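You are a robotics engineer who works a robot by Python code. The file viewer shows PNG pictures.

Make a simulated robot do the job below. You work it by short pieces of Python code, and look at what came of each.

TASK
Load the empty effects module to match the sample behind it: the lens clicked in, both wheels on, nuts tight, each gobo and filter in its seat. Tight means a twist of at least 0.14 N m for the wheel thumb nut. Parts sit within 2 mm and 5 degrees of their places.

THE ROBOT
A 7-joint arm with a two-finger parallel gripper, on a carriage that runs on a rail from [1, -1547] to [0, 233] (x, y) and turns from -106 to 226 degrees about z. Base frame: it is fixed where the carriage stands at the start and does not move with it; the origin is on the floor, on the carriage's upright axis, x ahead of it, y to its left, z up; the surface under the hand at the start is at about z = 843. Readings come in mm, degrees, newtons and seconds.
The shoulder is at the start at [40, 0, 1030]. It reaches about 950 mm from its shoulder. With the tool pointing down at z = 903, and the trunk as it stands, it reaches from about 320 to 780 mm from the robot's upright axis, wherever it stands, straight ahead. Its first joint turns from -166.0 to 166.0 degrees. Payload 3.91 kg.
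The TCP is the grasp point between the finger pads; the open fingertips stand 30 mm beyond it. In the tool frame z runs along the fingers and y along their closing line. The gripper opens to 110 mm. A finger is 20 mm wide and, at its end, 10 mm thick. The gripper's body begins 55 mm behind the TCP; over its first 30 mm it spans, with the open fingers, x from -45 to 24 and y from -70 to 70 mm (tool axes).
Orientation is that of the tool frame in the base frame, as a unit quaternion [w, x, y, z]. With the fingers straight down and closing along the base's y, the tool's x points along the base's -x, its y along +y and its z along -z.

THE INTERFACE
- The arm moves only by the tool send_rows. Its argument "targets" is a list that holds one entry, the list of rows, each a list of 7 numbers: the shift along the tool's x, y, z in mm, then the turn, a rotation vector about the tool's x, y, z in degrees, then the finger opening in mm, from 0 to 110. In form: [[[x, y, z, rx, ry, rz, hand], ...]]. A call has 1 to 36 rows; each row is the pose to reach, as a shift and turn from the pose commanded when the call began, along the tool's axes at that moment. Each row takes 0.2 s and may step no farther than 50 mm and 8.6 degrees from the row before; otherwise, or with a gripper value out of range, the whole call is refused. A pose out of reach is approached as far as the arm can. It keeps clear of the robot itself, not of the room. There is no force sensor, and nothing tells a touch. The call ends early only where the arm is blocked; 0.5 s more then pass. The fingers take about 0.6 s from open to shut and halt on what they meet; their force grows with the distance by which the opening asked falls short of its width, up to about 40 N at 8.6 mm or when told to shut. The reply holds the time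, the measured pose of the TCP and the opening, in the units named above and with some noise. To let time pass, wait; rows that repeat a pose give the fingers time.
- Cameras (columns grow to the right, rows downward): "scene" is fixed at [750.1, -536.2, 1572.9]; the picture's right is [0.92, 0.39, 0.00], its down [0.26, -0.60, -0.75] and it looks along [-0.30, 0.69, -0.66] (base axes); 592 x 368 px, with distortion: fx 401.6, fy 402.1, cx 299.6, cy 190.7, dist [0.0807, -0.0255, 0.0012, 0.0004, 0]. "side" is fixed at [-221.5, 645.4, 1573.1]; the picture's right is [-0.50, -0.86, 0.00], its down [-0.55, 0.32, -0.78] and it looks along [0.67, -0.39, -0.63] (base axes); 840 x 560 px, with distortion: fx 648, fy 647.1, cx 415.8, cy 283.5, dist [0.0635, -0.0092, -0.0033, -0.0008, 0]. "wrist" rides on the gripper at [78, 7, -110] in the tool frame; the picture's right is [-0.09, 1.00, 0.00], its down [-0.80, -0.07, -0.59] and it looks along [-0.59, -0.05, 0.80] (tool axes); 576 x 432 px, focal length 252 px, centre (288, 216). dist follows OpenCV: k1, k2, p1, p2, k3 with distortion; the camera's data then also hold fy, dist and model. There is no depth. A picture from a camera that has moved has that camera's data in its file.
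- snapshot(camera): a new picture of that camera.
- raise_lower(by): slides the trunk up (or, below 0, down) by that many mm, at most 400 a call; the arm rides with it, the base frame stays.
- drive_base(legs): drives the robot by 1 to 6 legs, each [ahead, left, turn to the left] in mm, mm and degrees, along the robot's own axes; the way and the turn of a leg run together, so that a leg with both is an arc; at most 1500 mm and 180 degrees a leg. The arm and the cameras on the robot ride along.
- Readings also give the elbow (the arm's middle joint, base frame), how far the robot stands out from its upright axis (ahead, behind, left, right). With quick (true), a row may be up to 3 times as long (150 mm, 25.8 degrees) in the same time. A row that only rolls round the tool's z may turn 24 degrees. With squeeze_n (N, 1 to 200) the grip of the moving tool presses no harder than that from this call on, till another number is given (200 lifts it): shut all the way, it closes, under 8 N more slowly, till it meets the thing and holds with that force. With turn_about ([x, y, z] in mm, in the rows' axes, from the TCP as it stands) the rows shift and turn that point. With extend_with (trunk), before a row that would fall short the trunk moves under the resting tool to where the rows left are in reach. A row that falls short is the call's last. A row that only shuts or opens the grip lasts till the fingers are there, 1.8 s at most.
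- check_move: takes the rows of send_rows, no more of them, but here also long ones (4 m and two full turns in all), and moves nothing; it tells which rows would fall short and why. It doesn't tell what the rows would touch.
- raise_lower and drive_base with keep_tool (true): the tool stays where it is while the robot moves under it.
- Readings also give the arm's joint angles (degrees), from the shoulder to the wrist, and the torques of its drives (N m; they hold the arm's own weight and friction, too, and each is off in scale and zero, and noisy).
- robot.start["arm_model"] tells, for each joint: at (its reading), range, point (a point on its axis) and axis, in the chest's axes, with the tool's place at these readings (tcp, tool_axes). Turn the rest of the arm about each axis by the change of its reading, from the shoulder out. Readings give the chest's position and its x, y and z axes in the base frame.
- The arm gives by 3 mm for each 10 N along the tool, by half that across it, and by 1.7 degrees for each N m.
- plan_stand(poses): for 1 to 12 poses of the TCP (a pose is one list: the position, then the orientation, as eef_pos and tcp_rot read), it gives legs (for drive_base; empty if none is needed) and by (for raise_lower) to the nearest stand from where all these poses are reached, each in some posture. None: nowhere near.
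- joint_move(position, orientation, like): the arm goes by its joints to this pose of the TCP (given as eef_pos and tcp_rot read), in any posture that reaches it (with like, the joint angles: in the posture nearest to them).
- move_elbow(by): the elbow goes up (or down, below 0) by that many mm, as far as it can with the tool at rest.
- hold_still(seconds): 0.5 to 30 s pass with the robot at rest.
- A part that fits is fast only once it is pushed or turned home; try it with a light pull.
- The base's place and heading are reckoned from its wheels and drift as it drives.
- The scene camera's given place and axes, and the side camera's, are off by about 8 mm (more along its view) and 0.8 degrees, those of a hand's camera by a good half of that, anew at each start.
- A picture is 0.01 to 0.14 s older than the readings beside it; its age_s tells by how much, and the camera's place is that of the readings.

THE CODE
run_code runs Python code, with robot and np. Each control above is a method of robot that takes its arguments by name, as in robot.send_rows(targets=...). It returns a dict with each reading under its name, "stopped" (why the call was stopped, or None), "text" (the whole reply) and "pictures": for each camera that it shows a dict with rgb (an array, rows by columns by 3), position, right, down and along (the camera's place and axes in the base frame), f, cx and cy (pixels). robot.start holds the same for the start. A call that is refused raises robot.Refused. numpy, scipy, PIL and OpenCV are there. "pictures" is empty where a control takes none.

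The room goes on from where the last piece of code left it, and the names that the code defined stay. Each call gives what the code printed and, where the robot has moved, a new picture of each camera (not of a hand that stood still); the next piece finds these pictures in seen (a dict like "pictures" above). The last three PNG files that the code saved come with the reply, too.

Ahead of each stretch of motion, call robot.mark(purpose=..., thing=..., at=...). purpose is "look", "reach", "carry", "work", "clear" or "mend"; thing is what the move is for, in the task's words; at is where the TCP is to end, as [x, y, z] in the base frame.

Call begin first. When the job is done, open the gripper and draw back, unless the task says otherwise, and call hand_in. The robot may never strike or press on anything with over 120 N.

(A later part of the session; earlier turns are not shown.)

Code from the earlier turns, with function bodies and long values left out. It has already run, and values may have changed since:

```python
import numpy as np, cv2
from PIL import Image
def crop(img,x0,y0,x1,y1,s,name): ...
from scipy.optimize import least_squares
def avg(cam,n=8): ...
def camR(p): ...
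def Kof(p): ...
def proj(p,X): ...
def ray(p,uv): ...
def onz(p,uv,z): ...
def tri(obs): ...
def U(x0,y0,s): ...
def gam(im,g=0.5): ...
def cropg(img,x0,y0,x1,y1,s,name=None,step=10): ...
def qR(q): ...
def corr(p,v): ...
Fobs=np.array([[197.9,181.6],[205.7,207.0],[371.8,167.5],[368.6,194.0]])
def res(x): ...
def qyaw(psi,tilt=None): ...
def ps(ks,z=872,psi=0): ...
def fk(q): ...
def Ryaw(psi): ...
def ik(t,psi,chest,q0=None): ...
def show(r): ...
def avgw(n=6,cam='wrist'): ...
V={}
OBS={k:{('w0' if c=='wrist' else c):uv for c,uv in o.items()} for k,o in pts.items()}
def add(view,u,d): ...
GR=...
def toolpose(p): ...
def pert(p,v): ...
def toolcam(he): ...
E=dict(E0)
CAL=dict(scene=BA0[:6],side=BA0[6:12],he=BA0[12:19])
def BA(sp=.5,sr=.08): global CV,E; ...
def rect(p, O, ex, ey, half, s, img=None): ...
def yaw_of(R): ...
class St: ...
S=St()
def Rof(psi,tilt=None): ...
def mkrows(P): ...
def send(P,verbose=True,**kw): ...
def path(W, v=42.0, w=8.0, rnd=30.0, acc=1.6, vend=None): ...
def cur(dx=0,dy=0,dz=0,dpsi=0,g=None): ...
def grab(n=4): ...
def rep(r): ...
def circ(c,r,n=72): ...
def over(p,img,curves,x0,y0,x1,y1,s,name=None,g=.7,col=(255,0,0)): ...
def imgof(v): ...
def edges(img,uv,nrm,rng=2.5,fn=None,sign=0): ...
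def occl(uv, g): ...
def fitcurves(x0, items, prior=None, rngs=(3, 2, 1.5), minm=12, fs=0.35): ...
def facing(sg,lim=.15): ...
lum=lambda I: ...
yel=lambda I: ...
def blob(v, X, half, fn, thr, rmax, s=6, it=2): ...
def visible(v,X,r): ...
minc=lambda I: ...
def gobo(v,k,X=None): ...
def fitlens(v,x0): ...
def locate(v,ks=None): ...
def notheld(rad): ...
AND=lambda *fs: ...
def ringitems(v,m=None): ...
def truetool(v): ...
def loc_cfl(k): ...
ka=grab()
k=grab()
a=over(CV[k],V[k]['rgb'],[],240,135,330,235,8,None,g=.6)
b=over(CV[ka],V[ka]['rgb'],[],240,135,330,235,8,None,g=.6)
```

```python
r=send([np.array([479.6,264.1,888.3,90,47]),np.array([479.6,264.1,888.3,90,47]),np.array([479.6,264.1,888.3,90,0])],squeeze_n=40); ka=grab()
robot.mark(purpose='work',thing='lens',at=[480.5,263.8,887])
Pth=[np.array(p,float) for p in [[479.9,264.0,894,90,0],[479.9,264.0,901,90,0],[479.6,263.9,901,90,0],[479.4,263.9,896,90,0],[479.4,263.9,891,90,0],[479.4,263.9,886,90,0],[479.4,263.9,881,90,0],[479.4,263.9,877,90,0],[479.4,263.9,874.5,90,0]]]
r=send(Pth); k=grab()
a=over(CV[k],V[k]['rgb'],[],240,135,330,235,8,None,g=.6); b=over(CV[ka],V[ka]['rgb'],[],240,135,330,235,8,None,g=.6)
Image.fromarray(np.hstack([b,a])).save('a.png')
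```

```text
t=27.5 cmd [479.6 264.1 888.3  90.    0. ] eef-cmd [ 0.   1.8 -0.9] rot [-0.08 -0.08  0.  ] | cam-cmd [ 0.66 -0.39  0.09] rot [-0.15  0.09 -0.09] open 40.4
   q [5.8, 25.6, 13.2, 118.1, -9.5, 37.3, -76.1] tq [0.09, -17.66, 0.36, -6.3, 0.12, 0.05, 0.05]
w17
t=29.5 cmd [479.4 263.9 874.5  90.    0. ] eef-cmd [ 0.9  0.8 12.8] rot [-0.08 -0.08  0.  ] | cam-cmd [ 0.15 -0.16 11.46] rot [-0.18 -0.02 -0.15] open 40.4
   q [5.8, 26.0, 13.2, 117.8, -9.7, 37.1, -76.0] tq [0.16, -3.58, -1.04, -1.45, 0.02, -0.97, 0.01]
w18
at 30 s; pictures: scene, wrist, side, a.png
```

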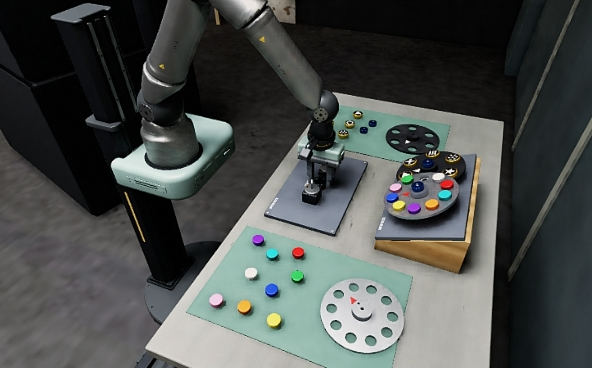

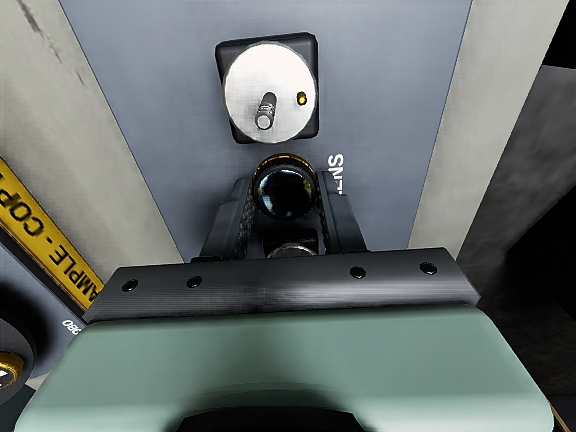

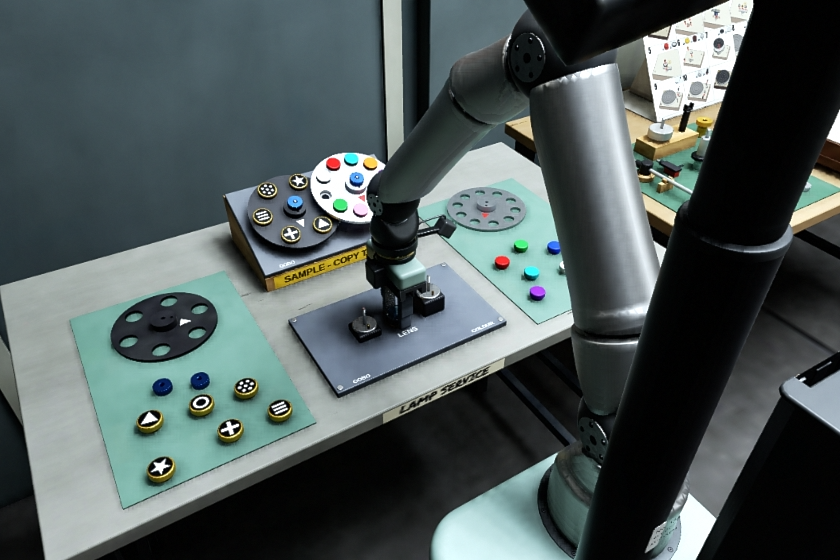

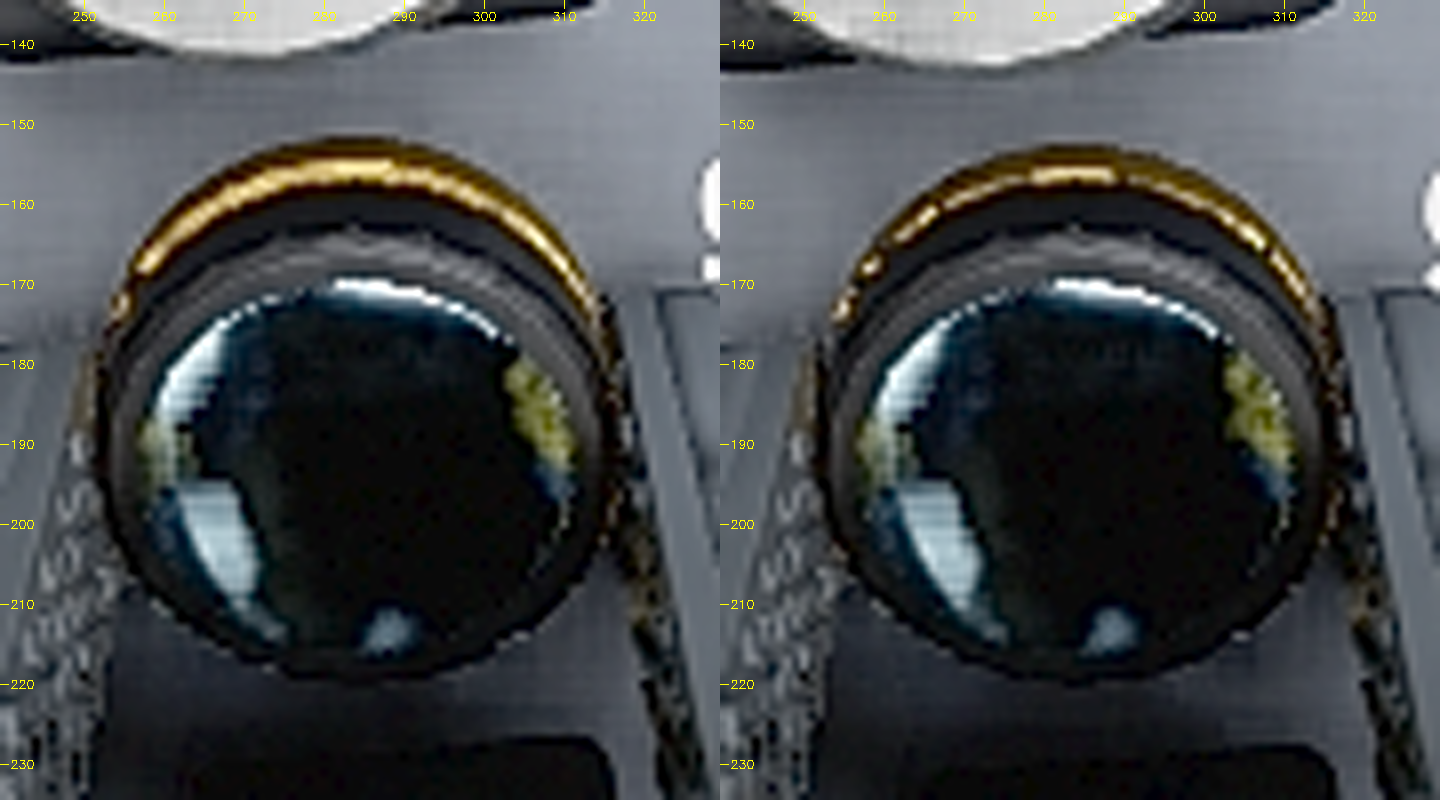

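```python
def hp(im,s):
    g=im.mean(-1).astype(np.float32); g=cv2.GaussianBlur(g,(0,0),.25*s); g=g-cv2.GaussianBlur(g,(0,0),2.*s); return g
def track(vr,v,X,half,s=6,srch=3.,Xg=None):
    # where the flat patch round X in view vr lies in view v; gives a pixel and the match score
    X=np.array(X,float); Xg=X.copy() if Xg is None else np.array(Xg,float)
    T=hp(rect(CV[vr],X,[1,0,0],[0,1,0],half+3,s,imgof(vr).astype(np.float32)),s)[3*s:-3*s,3*s:-3*s]
    I=hp(rect(CV[v],Xg,[1,0,0],[0,1,0],half+srch+3,s,imgof(v).astype(np.float32)),s)[3*s:-3*s,3*s:-3*s]
    m=cv2.matchTemplate(I,T,cv2.TM_CCOEFF_NORMED); i,j=np.unravel_index(m.argmax(),m.shape); sc=m.max(); di=dj=0
    if 0<i<m.shape[0]-1 and 0<j<m.shape[1]-1:
        di=.5*(m[i-1,j]-m[i+1,j])/(m[i-1,j]-2*m[i,j]+m[i+1,j]); dj=.5*(m[i,j-1]-m[i,j+1])/(m[i,j-1]-2*m[i,j]+m[i,j+1])
    else: sc=0
    d=np.array([srch-(i+di)/s,srch-(j+dj)/s,0]); return proj(CV[v],Xg+d)[0],sc
def solvet(v,Xs,uvs,yaw=True,setit=True,verbose=True):
    base=corr(V[v],CAL['he']); Xs=np.array(Xs); uvs=np.array(uvs)
    def cam(x): return corr(pert(V[v],np.r_[x[:3],x[3:6]]),CAL['he'])
    f=lambda x: np.r_[((proj(cam(x),Xs)-uvs)/.2).ravel(),x[:3]/1.5,x[3:6]/[.06,.06,.1]]
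    s=least_squares(f,np.zeros(6),loss='soft_l1'); CV[v]=cam(s.x); t,R=truetool(v)
    if verbose: print(v,'tool',t,'-cmd',t-V[v]['cmd'][:3],'yaw %.2f'%yaw_of(R),'rms px %.2f'%(.2*np.sqrt(np.mean(s.fun[:-6]**2))),'n',len(Xs))
    return t,R
for v in V:
    if v not in CV: CV[v]=corr(V[v],CAL['he'])
ref='w12'; CV[ref]=corr(pert(V[ref],np.r_[np.array([480.81,264.29,886.92])-toolpose(V[ref])[0],0,0,0]),CAL['he'])
LMk=[(onz(CV[ref],uv,z)[0],h) for uv,z,h in [((265,121),918.8,3),((302,98),894.5,3),((335,160),849.5,5),((219,42),882,4),((313,35),882,4),((315,132),882,3),((236,138),882,3),((284,153),851,3)]][:7]
for v in ['w9','w10','w11','w12','w13','w14','w15','w16','w17','w18']:
    o=[track(ref,v,X,h,srch=4.) for X,h in LMk]; ok=[i for i,a in enumerate(o) if a[1]>.7]
    if v!=ref: solvet(v,[LMk[i][0] for i in ok],[o[i][0] for i in ok])
    t,R=truetool(v); x,i=fitcurves([t[0],t[1]-1,20.5,t[2]-20.5],[(v,lambda x:circ([x[0],x[1],x[3]],x[2]),facing(-1,.5),lum,1)],prior=lambda x:(x[2:]-[20.5,t[2]-20.5])*30,minm=4); print('    lens far edge',x[:2]-t[:2],i)
```

```text
w9 tool [480.19 264.16 886.84] -cmd [ 0.84 -0.14  2.84] yaw 89.94 rms px 0.10 n 7
    lens far edge [-0.   -1.02] n=26 med=0.15
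w10 tool [480.26 264.23 886.97] -cmd [ 0.61 -0.07  8.97] yaw 89.92 rms px 0.07 n 7
    lens far edge [ 0.06 -1.11] n=25 med=0.13
w11 tool [480.65 264.4  889.03] -cmd [ 0.4   0.1  -0.47] yaw 89.96 rms px 0.08 n 7
    lens far edge [-0.   -1.04] n=21 med=0.10
    lens far edge [ 0.08 -1.04] n=24 med=0.16
w13 tool [481.06 264.33 887.04] -cmd [ 0.66  0.23 -1.46] yaw 89.91 rms px 0.05 n 7
    lens far edge [-0.09 -1.04] n=26 med=0.11
w14 tool [481.5  264.5  888.93] -cmd [ 1.1   0.4  -0.87] yaw 89.94 rms px 0.06 n 7
    lens far edge [-0.09 -1.08] n=21 med=0.11
w15 tool [481.09 264.28 888.42] -cmd [1.09 0.18 1.42] yaw 89.96 rms px 0.04 n 7
    lens far edge [ 0.11 -1.02] n=21 med=0.17
w16 tool [481.05 264.34 886.21] -cmd [ 1.05  0.24 -0.79] yaw 89.95 rms px 0.06 n 7
    lens far edge [-0.01 -0.56] n=28 med=0.15
w17 tool [480.4  263.99 887.94] -cmd [ 0.8  -0.11 -0.36] yaw 89.93 rms px 0.08 n 7
    lens far edge [-0.21 -1.74] n=23 med=0.16
w18 tool [480.63 263.77 886.9 ] -cmd [ 1.23 -0.13 12.4 ] yaw 89.93 rms px 0.09 n 7
    lens far edge [-0.17 -1.71] n=26 med=0.14
at 30 s; pictures: none, as the robot has not moved
```

```python
def loc12(v):
    o=[track('w12',v,X,h,srch=5.) for X,h in LMk]; ok=[i for i,a in enumerate(o) if a[1]>.7]
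    t,R=solvet(v,[LMk[i][0] for i in ok],[o[i][0] for i in ok])
    x,i=fitcurves([t[0],t[1]-1.5,20.5,t[2]-20.5],[(v,lambda x:circ([x[0],x[1],x[3]],x[2]),facing(-1,.5),lum,1)],prior=lambda x:(x[2:]-[20.5,t[2]-20.5])*30,minm=4); print('    lens far edge',x[:2]-t[:2],i)
Pth=[np.array(p,float) for p in [[479.6,263.8,881,90,0],[479.8,263.7,886,90,0],[480.0,263.7,889.8,90,0]]]
r=send(Pth); k=grab(); loc12(k)
a=over(CV[k],V[k]['rgb'],[],240,135,330,235,8,None,g=.6); b=over(CV['w18'],V['w18']['rgb'],[],240,135,330,235,8,None,g=.6)
Image.fromarray(np.hstack([b,a])).save('a.png')
```

```text
t=30.3 cmd [480.  263.7 889.8  90.    0. ] eef-cmd [ 0.4  1.  -2.4] rot [0. 0. 0.] | cam-cmd [-0.48 -0.01 -3.91] rot [-0.15  0.04 -0.14] open 40.4
   q [6.0, 25.6, 13.4, 118.1, -9.6, 37.2, -76.1] tq [0.37, -20.62, -0.01, -7.52, 0.18, 0.18, 0.0]
w19
w19 tool [480.62 263.76 886.86] -cmd [ 0.62  0.06 -2.94] yaw 89.94 rms px 0.10 n 7
    lens far edge [-0.18 -1.71] n=26 med=0.12
at 30 s; pictures: scene, wrist, side, a.png
```

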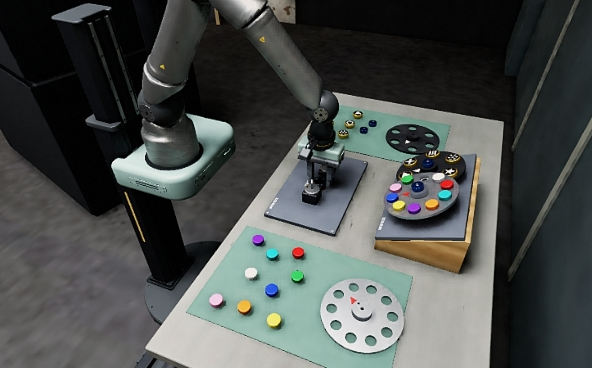

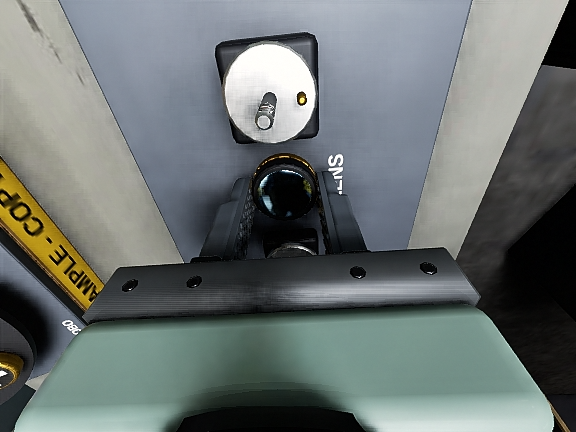

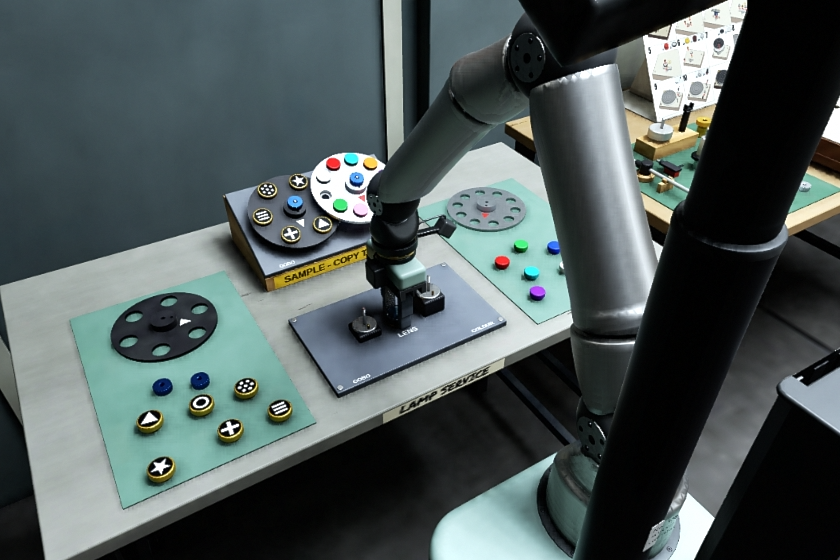

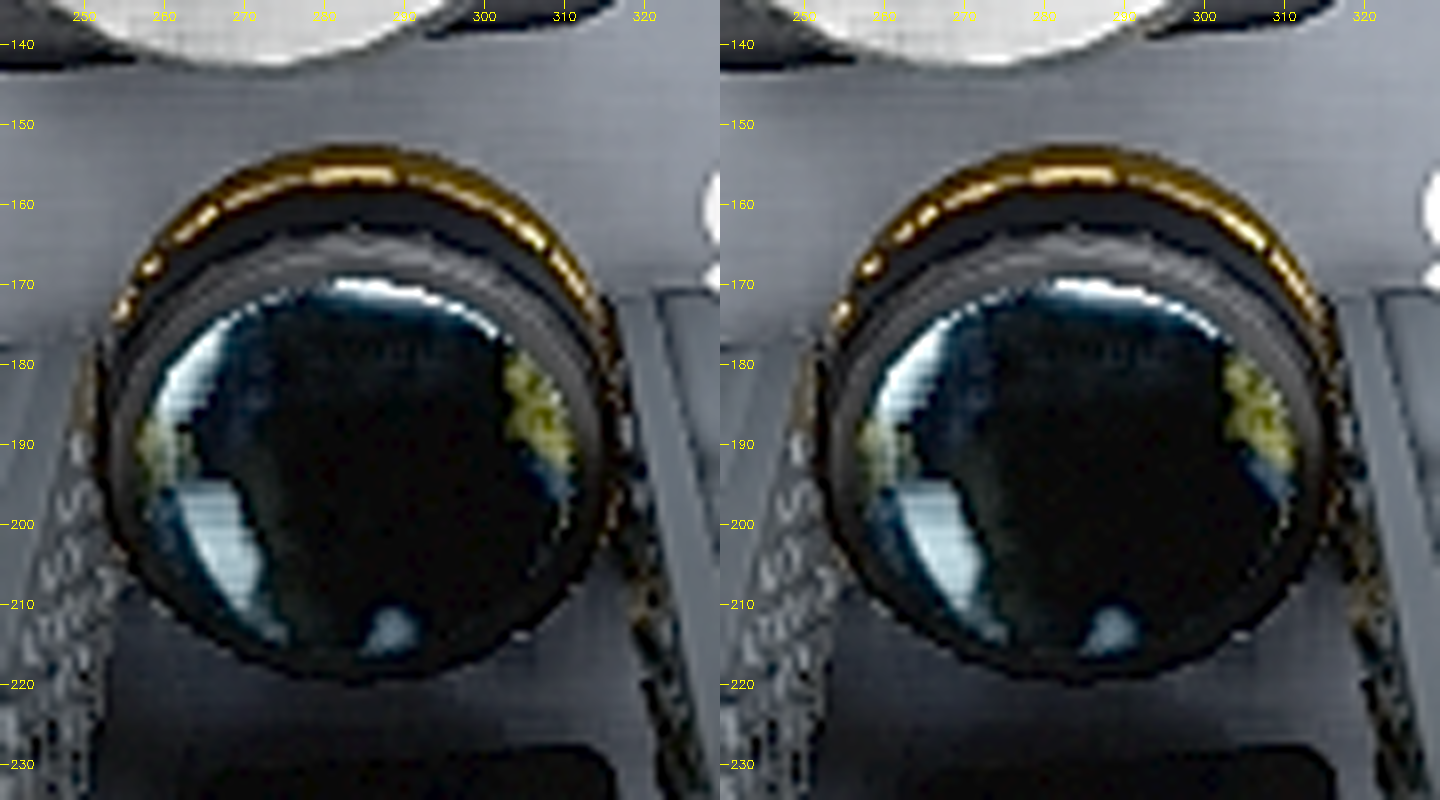

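```python
robot.mark(purpose='clear',thing='lens',at=[481,264,930])
r=send([np.array([480,263.7,887.7,90,0]),np.array([480,263.7,887.7,90,52])],verbose=False)
robot.mark(purpose='reach',thing='gobo wheel',at=[671,593,880])
Pth=path([[480.5,265,945,90,56],[500,335,965,87,58]],rnd=30)
r=send(Pth); k=grab()
over(CV[k],V[k]['rgb'],[],0,0,576,270,2.7,'a.png',g=.8)
```

```text
t=32.6 cmd [500. 335. 965.  87.  58.] eef-cmd [ 0.3  1.1 -2.1] rot [-0.09 -0.24  0.16] | cam-cmd [ 1.51  1.39 -2.03] rot [-0.13 -0.2   0.18] open 57.5
   q [-0.7, 22.0, 16.0, 108.7, -8.0, 50.2, -66.4] tq [-0.15, -17.5, 0.53, -8.36, 0.07, 0.09, 0.08]
w20
at 33 s; pictures: scene, wrist, side, a.png
```

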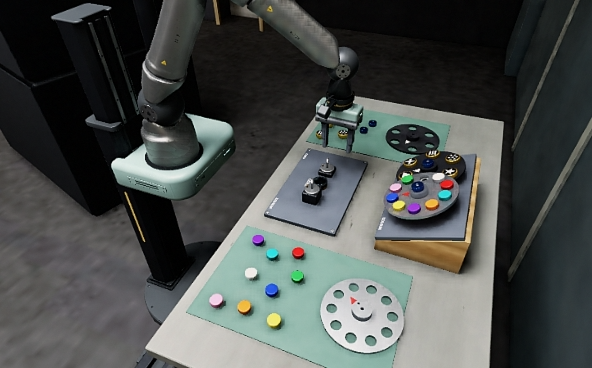

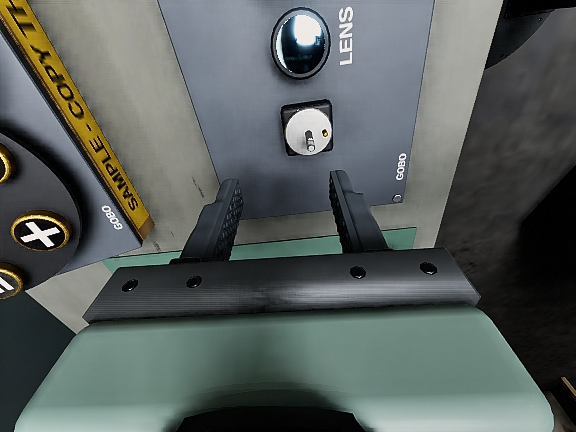

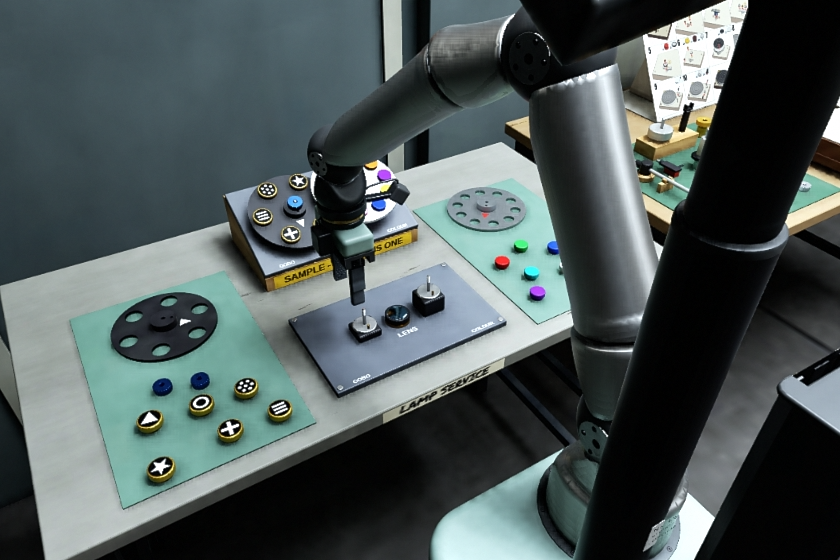

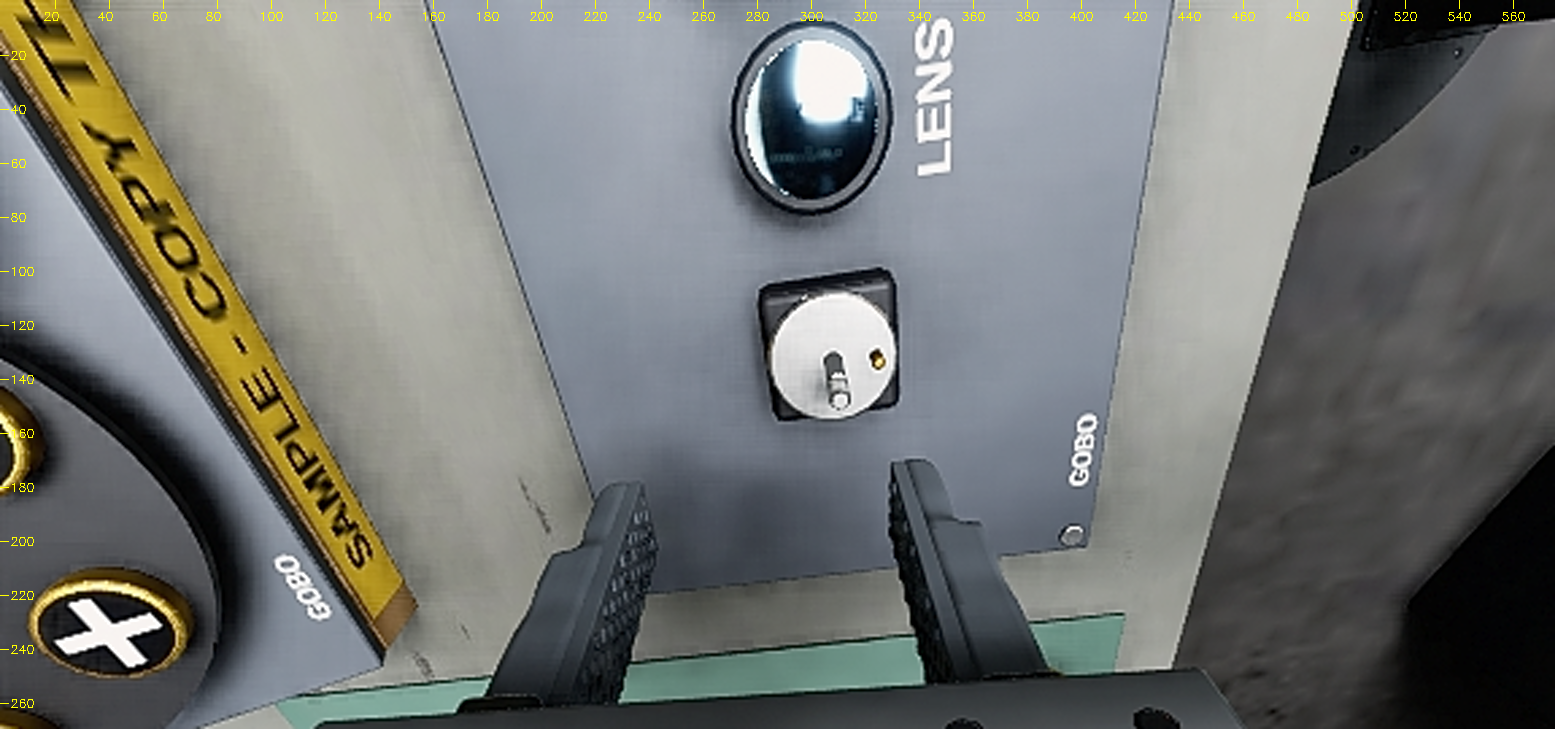

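```python
def path(W,v=42.,w=8.0,rnd=30.,acc=1.6,_p=path):
    P=_p(W,v,w,rnd,acc); g=S.g; gf=W[-1][4]; 
    for p in P:   # the opening changes only in steps of 4 mm or more
        if abs(p[4]-g)>=4 and (abs(p[4]-gf)>=4 or p[4]==gf): g=p[4]
        elif abs(p[4]-gf)<4 and abs(g-gf)>=3: g=gf
        p[4]=g
    return P
FREE={'w1','w2','w5','w7','w8','w20'}
def BA(sp=1.0,sr=.07,sc=.6,verbose=True):
    names=[k for k in OBS if len(OBS[k])>=2]; wv=[v for v in V if v[0]=='w' and sum(v in OBS[k] for k in names)>=2]
    for k in names:
        if k not in E: E[k]=tri([(CV[c],uv) for c,uv in OBS[k].items()])[0]
    n0=24+6*len(wv)
    def cams(x):
        C={'scene':corr(V['scene'],x[:6]),'side':corr(V['side'],x[6:12])}
        for i,v in enumerate(wv): C[v]=corr(pert(V[v],x[24+6*i:30+6*i]),x[12:19])
        return C
    idx={c:[i for i,k in enumerate(names) if c in OBS[k]] for c in ['scene','side']+wv}
    uv={c:np.array([OBS[names[i]][c] for i in idx[c]]) for c in idx}
    sg={c:np.array([SIG.get((names[i],c),.35) for i in idx[c]])[:,None] for c in idx}
    dc={v:toolpose(V[v])[0]-V[v]['cmd'][:3] for v in wv if v in FREE and 'cmd' in V[v]}
    gi=[[names.index(k) for k in grp if k in names] for grp in GR]
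    def res(x):
        C=cams(x); X=x[n0:].reshape(-1,3); r=[((proj(C[c],X[idx[c]])-uv[c])/sg[c]).ravel() for c in idx]
        r+=[x[:3]/7,x[3:6]/.6,x[6:9]/7,x[9:12]/.6,x[12:15]/4,x[15:18]/.4,[x[18]/.002],x[21:24]/1.]
        for i,v in enumerate(wv):
            d=x[24+6*i:30+6*i]; r.append(d/(np.array([1.2,3,1,.1,.1,.2]) if v=='w0' else np.array([sp,sp,sp,sr,sr,sr])))
            if v in dc: r.append((d[:3]+dc[v]-x[21:24])/sc)
        Fq=np.array([[x[19],-55,30+x[20]],[-x[19],-55,30+x[20]],[x[19],55,30+x[20]],[-x[19],55,30+x[20]]])
        r+=[((proj(toolcam(x[12:19]),Fq)-Fobs)/0.6).ravel(),[(x[19]-9.7)/.7,x[20]/.4]]
        for g in gi: r.append((X[g,2]-X[g,2].mean())/.25)
        return np.concatenate(r)
    x=np.r_[CAL['scene'],CAL['side'],CAL['he'],9.7,0,CAL.get('c',np.zeros(3)),np.concatenate([PV.get(v,np.zeros(6)) for v in wv]),np.array([E[k] for k in names]).ravel()]
    s=least_squares(res,x,loss='soft_l1',f_scale=2,x_scale='jac'); x=s.x
    CAL.update(scene=x[:6],side=x[6:12],he=x[12:19],c=x[21:24]); C=cams(x)
    for i,v in enumerate(wv): PV[v]=x[24+6*i:30+6*i]
    for v in V: CV[v]=C[v] if v in C else corr(V[v],CAL['he'])
    E.update({k:x[n0:].reshape(-1,3)[i] for i,k in enumerate(names)})
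    print('he',x[12:18],'f %.4f'%x[18],x[19:21],'c',x[21:24],'rms %.2f'%np.sqrt(np.mean(s.fun**2)))
    if verbose:
        for v in wv: print(v,PV[v],'true-cmd',(PV[v][:3]+toolpose(V[v])[0]-V[v]['cmd'][:3]) if 'cmd' in V[v] else '')
    for k in names:
        for c in OBS[k]:
            e=proj(CV[c],E[k])[0]-OBS[k][c]
            if np.abs(e).max()>.8: print('res',k,c,e)
SIG={};PV={}
def setobs(k,v,uv,sg=.15): OBS.setdefault(k,{})[v]=np.array(uv); SIG[(k,v)]=sg
def circobs(k,v,X,rad,fn,sign,mask=None,rngs=(3,1.5,1.2),sg=.15):
    x,i=fitcurves([X[0],X[1],rad],[(v,lambda x:circ([x[0],x[1],X[2]],x[2]),mask,fn,sign)],rngs=rngs)
    setobs(k,v,proj(CV[v],[x[0],x[1],X[2]])[0],sg); print(k,v,x,i)
add('w20',U(0,0,2.7),dict(gshaft=(840,400),gpin=(878,360),scr_nl=(1071,535),m2a=(1125,613)))
add('w8',U(220,25,6),dict(cshaft=(299,537),cpin=(507,422)))
E['cfl']=np.array([480.41,203.08,887.6]); E['gfl']=np.array([480.6,322.62,868.6]); E['ringc']=np.array([480.67,262.9,855.5])
BA(verbose=False)
for v in ['w0','w1','w7','w8']: circobs('cfl',v,E['cfl'],18.6,lum,-1)
for v in ['w0','w1','w20']: circobs('gfl',v,E['gfl'],18.6,lum,-1)
for v in ['w0','w1','w7']:
    x,i=fitcurves([*E['ringc'][:2],20.7,E['ringc'][2],E['ringc'][2]-1,15.75],ringitems(v,notheld(21) if v=='w7' else None),rngs=(2,1.5),prior=lambda x:(x[3:5]-E['ringc'][2]+[0,.7])*30); print('ring',v,x,i); setobs('ringc',v,proj(CV[v],[x[0],x[1],x[3]])[0],.2)
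zp=849.6
for kk,uv,h in [('tLENS',(226.5,84),9),('tL',(236.5,83),4),('tS',(217,85.5),4),('tGOBO',(306,27),8),('tCOL',(130,46),8)]:
    X=onz(CV['w1'],uv,zp)[0]; E[kk]=X; setobs(kk,'w1',uv)
    for v in ['w0','w7','w8','w20','side']:
        if visible(v,X,h*1.2):
            p_,sc_=track('w1',v,X,h,srch=4.); print(kk,v,round(sc_,2),p_-proj(CV[v],X)[0])
            if sc_>.75: setobs(kk,v,p_,.2)
GR.append(['tLENS','tL','tS','tGOBO','tCOL'])
BA()
for kk in ['cshaft','cfl','cpin','gshaft','gfl','gpin','ringc','scr_nl','scr_nr','scr_fl','scr_fr','tLENS','dots','m2a','ghole','gpinhole','nut2']: print(kk,E[kk])
```

```text
he [ 2.17 -2.14 -5.36  0.07  0.1  -0.08] f 0.0009 [ 9.7  -0.01] c [ 0.24 -0.26 -0.89] rms 0.46
res bars w5 [-1.71 -0.67]
cfl w0 [480.11 202.8   18.79] n=71 med=0.16
cfl w1 [479.86 203.9   18.91] n=71 med=0.16
cfl w7 [480.17 203.37  18.58] n=71 med=0.13
cfl w8 [480.16 203.32  18.52] n=72 med=0.14
gfl w0 [480.37 322.66  18.79] n=72 med=0.13
gfl w1 [480.55 323.06  18.94] n=72 med=0.13
gfl w20 [480.61 323.05  19.01] n=72 med=0.15
ring w0 [480.2  262.82  20.81 855.5  854.8   15.48] n=132 med=0.09
ring w1 [480.27 263.51  21.08 855.5  854.8   15.33] n=133 med=0.12
ring w7 [480.57 262.98  20.77 855.5  854.8   15.76] n=60 med=0.12
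tLENS w0 0.89 [-0.02 -0.1 ]
tLENS w20 0.87 [ 0.52 -0.29]
tLENS side 0.67 [-0.02  0.04]
tL w0 0.98 [ 0.05 -0.2 ]
tL w20 0.9 [ 0.46 -0.38]
tL side 0.9 [-0.12 -0.16]
tS w0 0.9 [0.11 0.09]
tS w7 0.9 [-0.01  0.12]
tS w8 0.87 [0.06 0.08]
tS w20 0.9 [ 0.47 -0.65]
tS side 0.52 [-0.04 -0.02]
tGOBO w20 0.78 [0.35 0.32]
tGOBO side 0.4 [-0.03  0.25]
tCOL w0 0.91 [-0.13  0.08]
tCOL side 0.43 [0.15 0.1 ]
he [ 2.14 -2.33 -5.4   0.13  0.09 -0.07] f 0.0008 [ 9.71 -0.01] c [ 0.27 -0.27 -0.91] rms 0.46
w0 [-0.66  1.72  0.76  0.02  0.05  0.04] true-cmd 
w1 [ 0.02  0.9  -0.37 -0.03 -0.01 -0.01] true-cmd 
w2 [-0.22  0.05  0.43 -0.01  0.02  0.01] true-cmd [-0.31 -0.56 -0.43]
w3 [ 0.46  0.36  0.23  0.    0.   -0.  ] true-cmd [ 2.41 -0.86  8.04]
w4 [ 0.46  0.56 -0.47  0.   -0.01 -0.  ] true-cmd [ 0.94 -0.54 -0.08]
w7 [-0.21 -0.31  0.29 -0.01  0.01  0.  ] true-cmd [-0.3  -0.49 -0.96]
w8 [ 0.26 -0.55  0.19  0.01  0.01  0.  ] true-cmd [ 0.96 -0.41 -0.78]
w20 [-0.63 -1.05  0.03  0.02 -0.03  0.  ] true-cmd [ 0.88  0.34 -2.  ]
res bars w5 [-1.75 -0.58]
cshaft [480.3  203.59 918.52]
cfl [480.27 203.4  886.74]
cpin [467.25 203.52 894.2 ]
gshaft [480.52 323.24 900.71]
gfl [480.68 323.11 868.34]
gpin [467.69 323.09 875.46]
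ringc [480.58 263.29 854.74]
scr_nl [394.34 410.12 850.48]
scr_nr [393.64 116.77 850.42]
scr_fl [567.68 409.74 850.44]
scr_fr [566.77 116.51 850.42]
tLENS [446.24 264.   850.03]
dots [463.45 527.78 856.69]
m2a [361.37 463.68 839.22]
ghole [670.69 592.44 859.97]
gpinhole [666.45 580.29 859.72]
nut2 [517.18 580.3  852.41]
at 33 s; pictures: none, as the robot has not moved
```

```python
def wcirc(x,ang,rad,r,z,n=48):
    a=np.radians(x[2]+ang); return circ([x[0]+rad*np.cos(a),x[1]+rad*np.sin(a),z],r,n)
# x: cx, cy, angle of the pin hole, z top, thickness, outer r, seat circle r, seat r, hub r, hub height
def gw_items(v,fn=lum,m=None):
    it=[(v,lambda x:circ([x[0],x[1],x[3]],x[5],160),AND(facing(-1),m),fn,1),(v,lambda x:circ([x[0],x[1],x[3]-x[4]],x[5],160),AND(facing(1),m),fn,1)]
    for a in range(30,390,60):
        it+=[(v,lambda x,a=a:wcirc(x,a,x[6],x[7],x[3]),AND(facing(1),m),fn,-1),(v,lambda x,a=a:wcirc(x,a,x[6],x[7],x[3]-x[4]),AND(facing(-1),m),fn,-1)]
    return it
del OBS['bars']['w5']
xw0=[670.7,592.4,250.8,844.5,5,80,60,13.5,20,15.5]
xw,i=fitcurves(xw0,sum([gw_items(v) for v in ['w2','w3','w4','w1','side']],[]),prior=lambda x:(x[8:]-xw0[8:]),minm=25); print(xw,i)
v='w4'
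def gw_curves(x): return [circ([x[0],x[1],x[3]],x[5],160),circ([x[0],x[1],x[3]+x[9]],x[8]),circ([x[0],x[1],x[3]],x[8]),wcirc(x,0,0,3.3,x[3]+x[9],16),wcirc(x,0,13,2.3,x[3]+x[9],16)]+[wcirc(x,a,x[6],x[7],x[3]) for a in range(30,390,60)]
over(CV['w2'],V['w2']['rgb'],gw_curves(xw),40,150,220,280,8,'a.png',g=.6)
```

```text
[671.05 592.48 249.94 846.4    5.57  81.89  59.96  13.76  20.    15.5 ] n=1218 med=0.19
at 33 s; pictures: a.png
```

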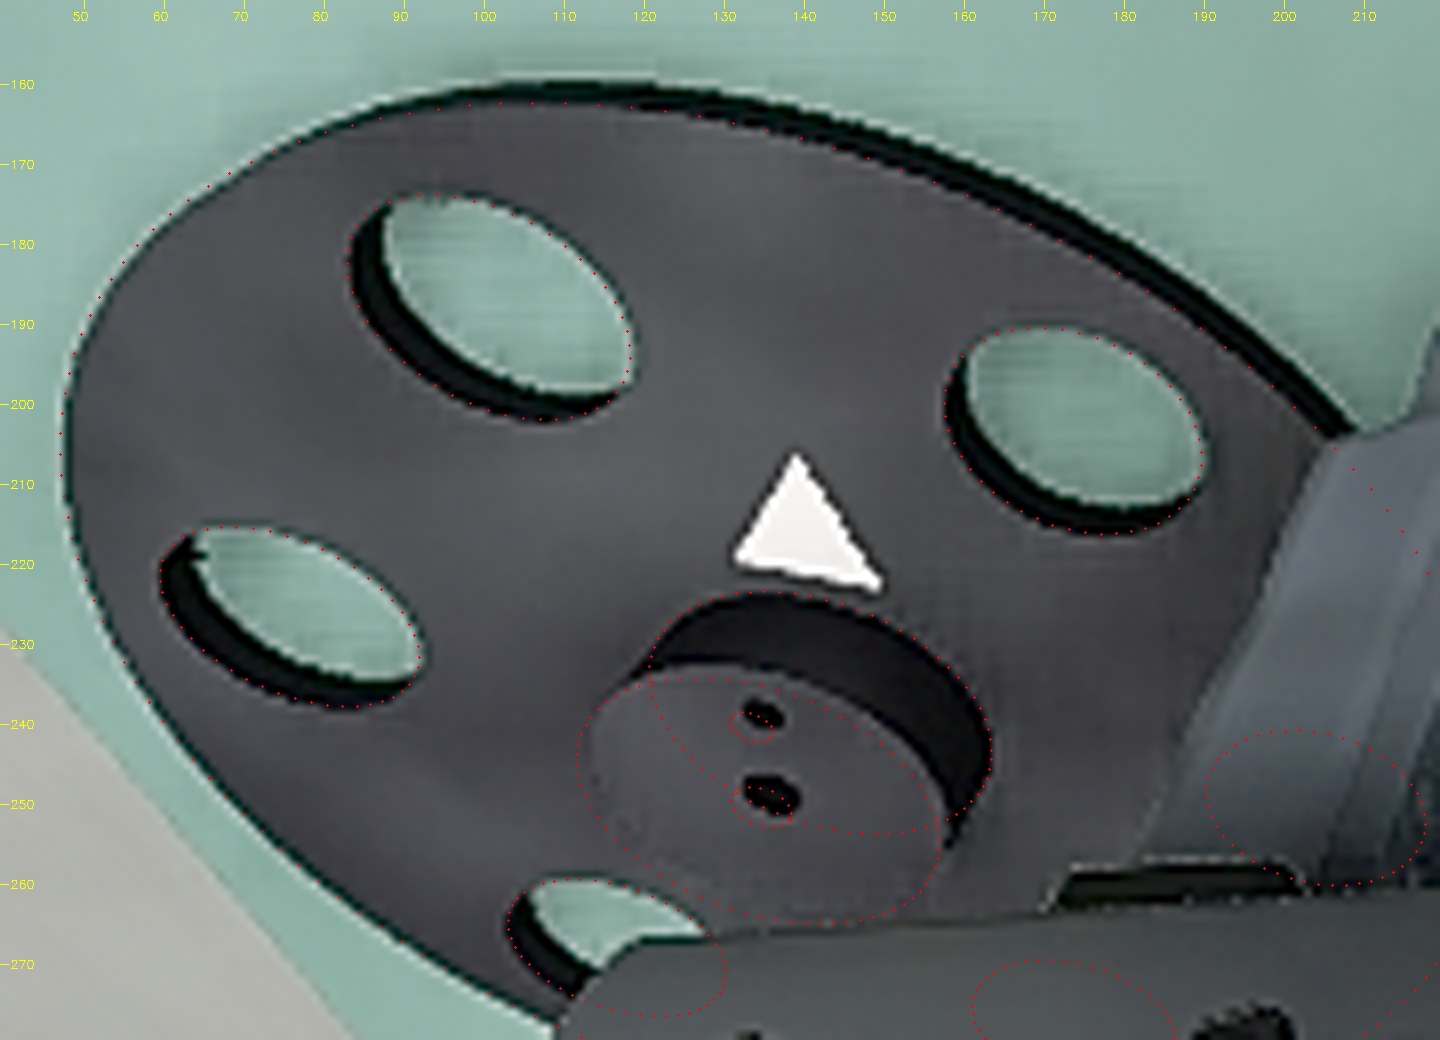

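```python
Pth=path([[625,525,955,74,58],[670.8,592.8,912,69.9,58]],rnd=50)
r=send(Pth); k=grab()
def fitgw(v,x0,free_z=True,m=None,minm=20,fn=lum):
    x0=np.array(x0,float); wt=np.array([0,0,0,0 if free_z else 30,30,3,30,3,1,1])
    return fitcurves(x0,gw_items(v,fn,m),prior=lambda x:(x-x0)*wt,minm=minm)
xw[8:]=[20,14]; xw[6]=60*119.7/120
x,i=fitgw(k,xw); t,R=truetool(k); print(x,i,'rel',x[:2]-t[:2],t[2]-x[3],x[2]-180-yaw_of(R))
over(CV[k],V[k]['rgb'],gw_curves(x),140,60,430,270,5,'a.png',g=.6)
```

```text
t=35.1 cmd [670.8 592.8 912.   69.9  58. ] eef-cmd [-2.5 -0.4  0.4] rot [ 0.09  0.07 -0.01] | cam-cmd [-0.89  0.3   0.25] rot [ 0.12  0.17 -0.06] open 57.5
   q [-27.9, 69.4, 10.2, 28.8, -9.5, 82.2, -37.0] tq [-0.11, -30.63, 0.33, -8.92, 0.01, -0.06, 0.0]
w21
[670.46 593.84 249.82 846.57   5.57  81.85  59.85  13.82  20.    14.  ] n=283 med=0.10 rel [0.55 0.75] 65.67656145721935 -0.015148294382356653
at 35 s; pictures: scene, wrist, side, a.png
```

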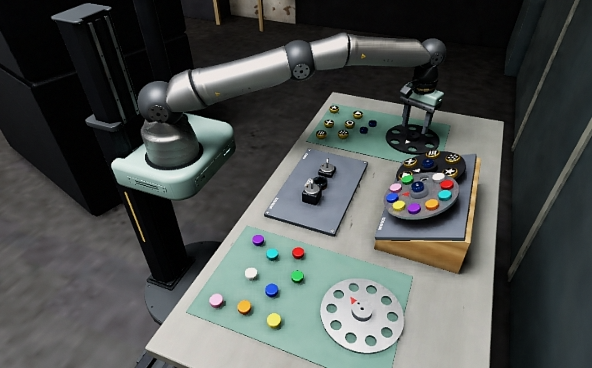

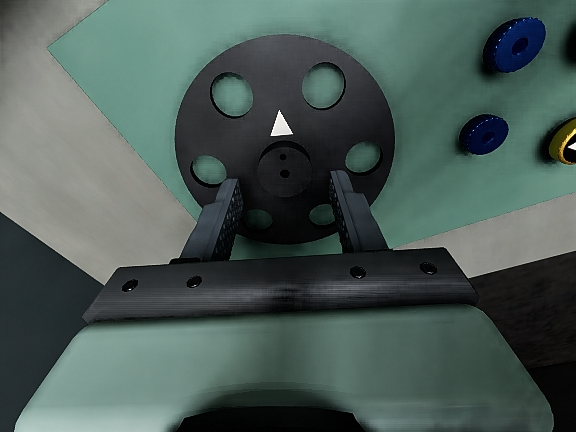

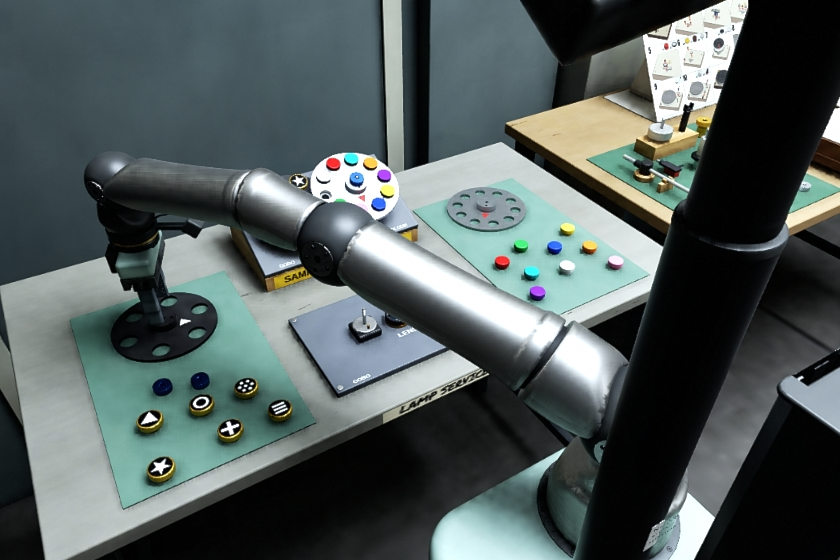

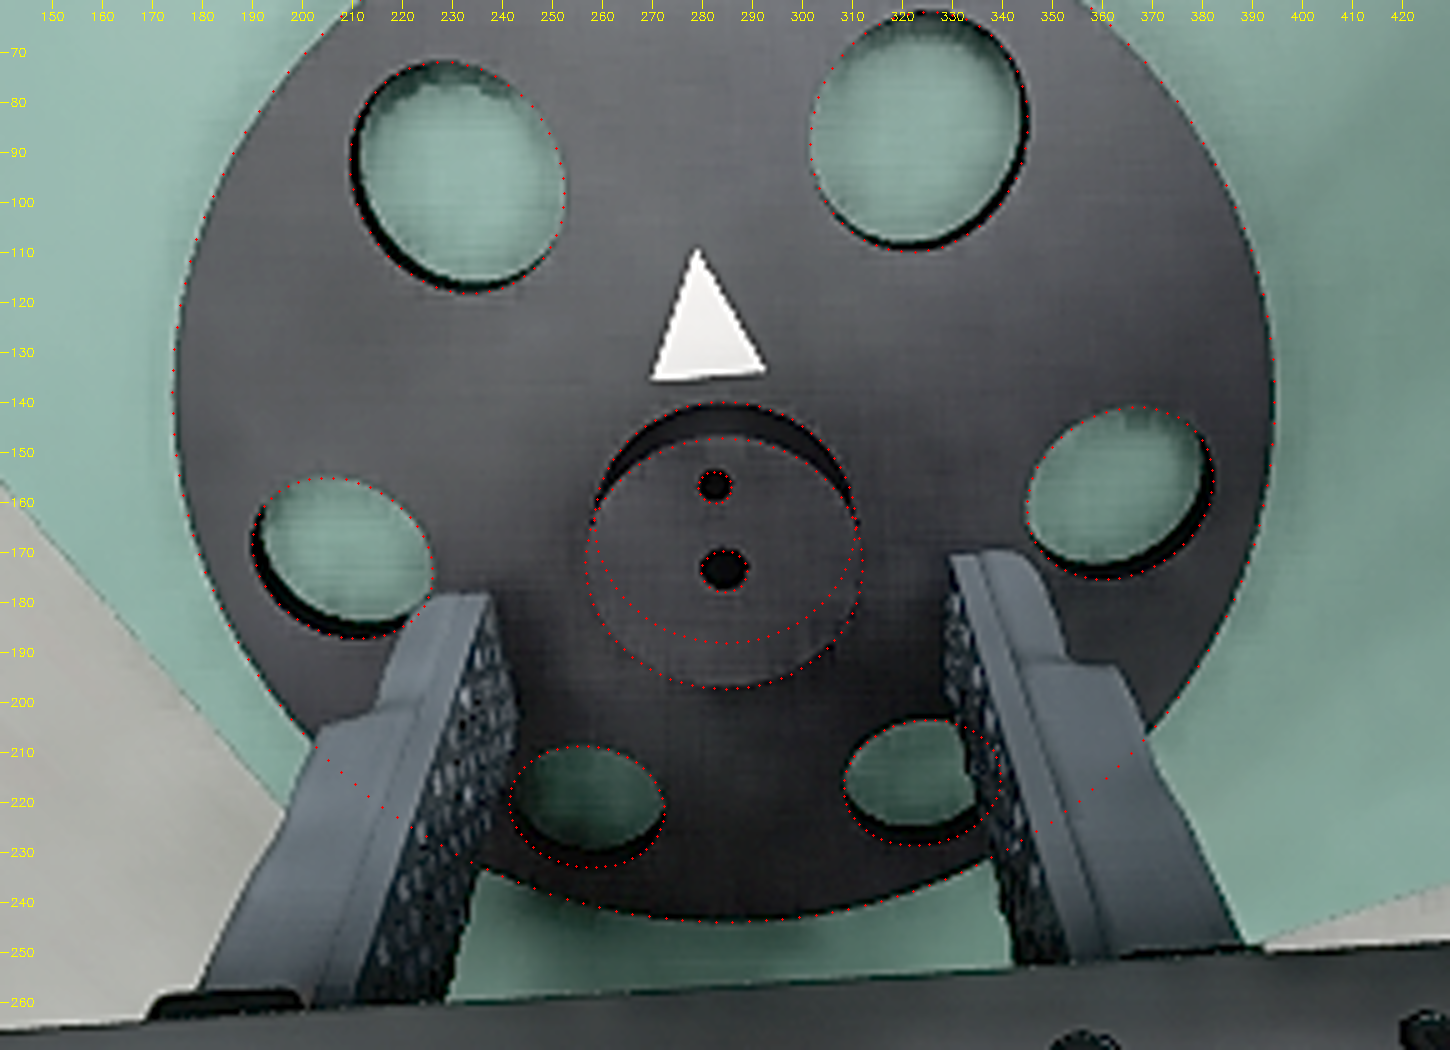

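```python
xw[4]=5.8; xw[5]=81.85; xw[7]=13.8
r=send(path([cur(0.4,0.7,-32.5)],v=20),verbose=False)
r=send([cur(g=0)],squeeze_n=35); k=grab()
x,i=fitgw(k,x); t,R=truetool(k); print(x,i,'rel',x[:2]-t[:2],t[2]-x[3],x[2]-180-yaw_of(R))
over(CV[k],V[k]['rgb'],gw_curves(x),130,20,440,270,4.5,'a.png',g=.6)
```

```text
t=37.0 cmd [671.2 593.5 879.5  69.9   0. ] eef-cmd [-0.7  1.5  0.6] rot [ 0.07 -0.09 -0.01] | cam-cmd [-1.1   0.22 -1.41] rot [ 0.07  0.   -0.04] open 39.1
   q [-27.8, 71.0, 10.0, 30.7, -9.7, 78.6, -36.8] tq [0.59, -29.97, 0.19, -8.66, 0.07, -0.21, 0.04]
w22
[670.05 593.17 249.83 845.1    5.57  81.84  59.85  13.82  20.    14.  ] n=249 med=0.11 rel [-0.06 -0.55] 32.989952077191106 -0.02871885606515434
at 37 s; pictures: scene, wrist, side, a.png
```

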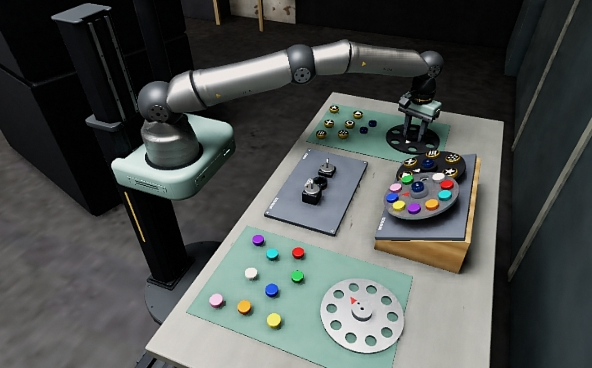

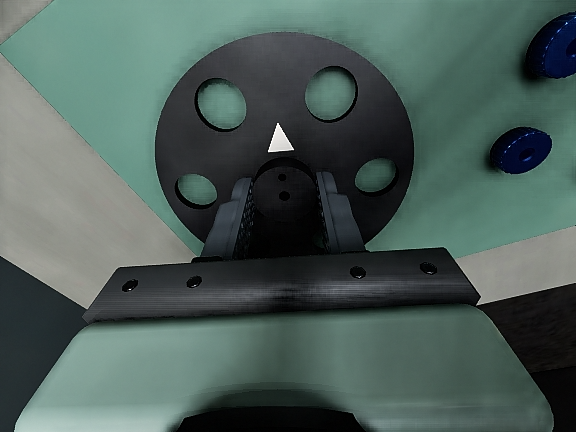

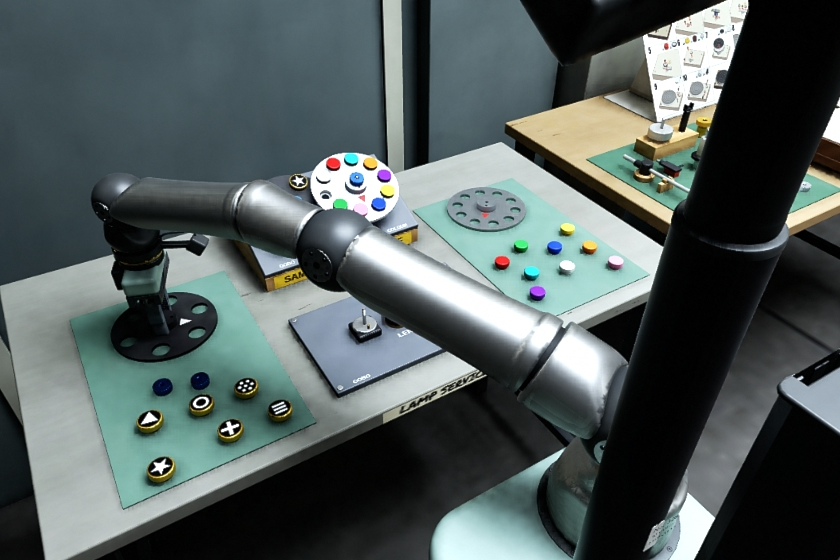

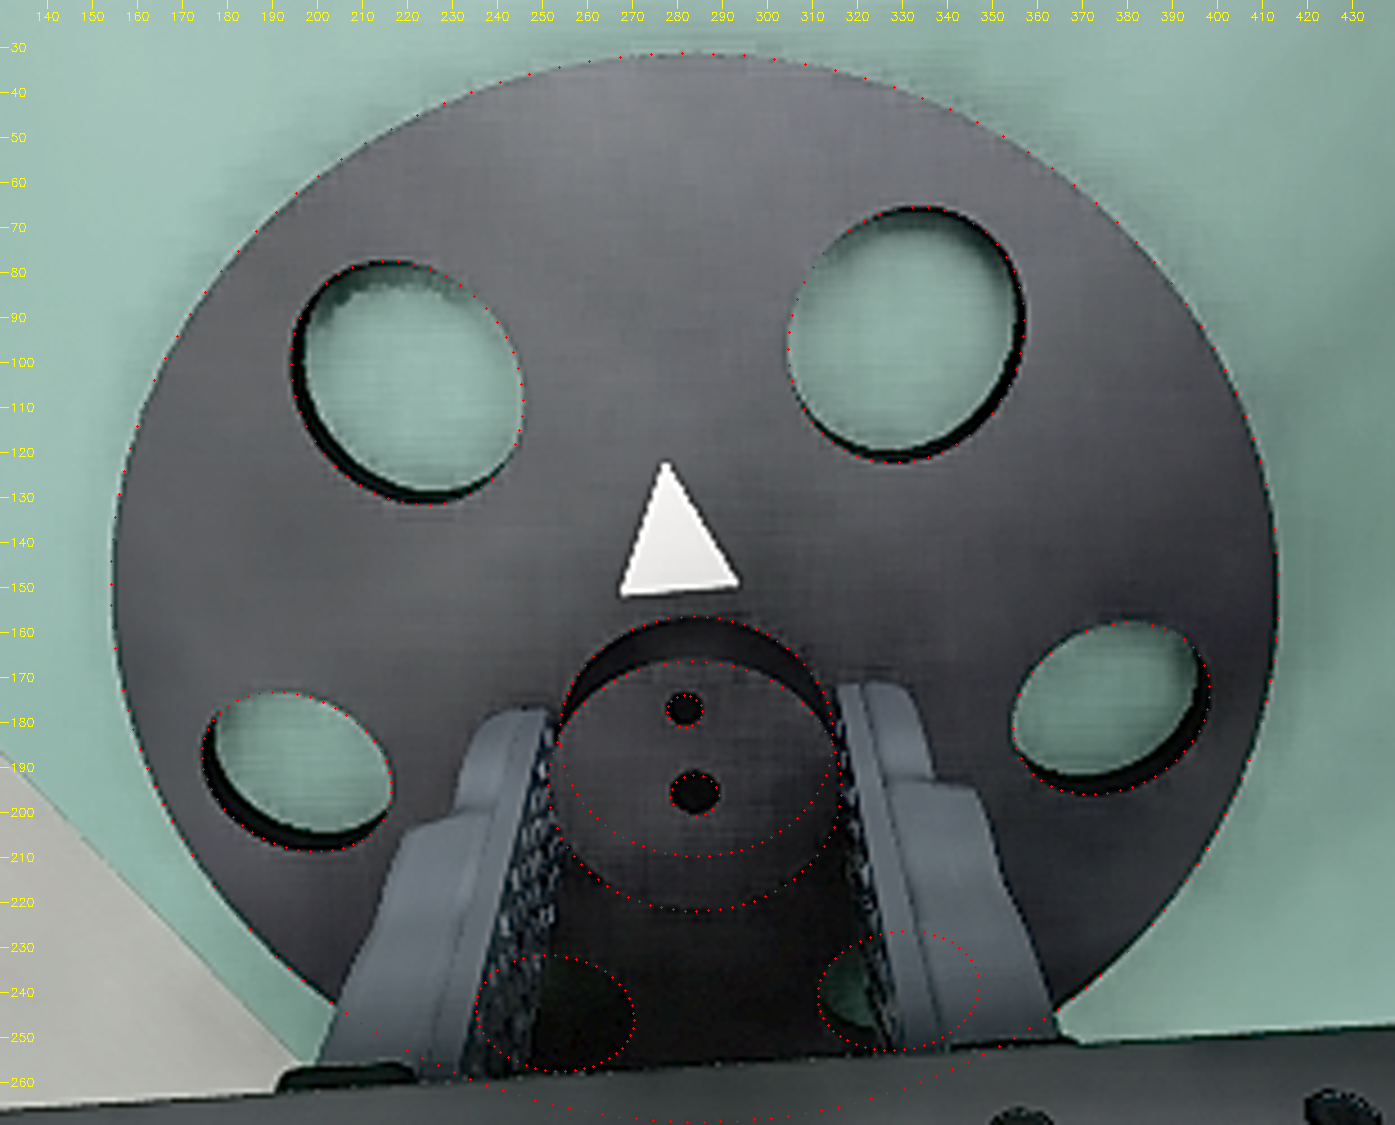

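```python
robot.mark(purpose='carry',thing='gobo wheel',at=[481,323,907])
Pth=path([[668,590,925,69.9,0],[560,490,968,38,0],[480.6,323.6,972,-0.1,0],[480.6,323.6,946,-0.1,0]],rnd=35,v=36,w=7)
r=send(Pth); k=grab()
over(CV[k],V[k]['rgb'],[],0,0,576,270,2.7,'a.png',g=.8)
```

```text
t=40.2 cmd [480.6 323.6 946.   -0.1   0. ] eef-cmd [-0.4 -0.7 -0.1] rot [0.   0.46 0.1 ] | cam-cmd [ 1.29 -1.24 -1.61] rot [0.1  0.36 0.01] open 39.4
   q [-16.7, 20.4, -4.8, 113.6, 2.5, 46.4, 10.7] tq [0.04, -18.94, -1.31, -8.05, 0.02, -0.06, -0.01]
w23
at 40 s; pictures: scene, wrist, side, a.png
```

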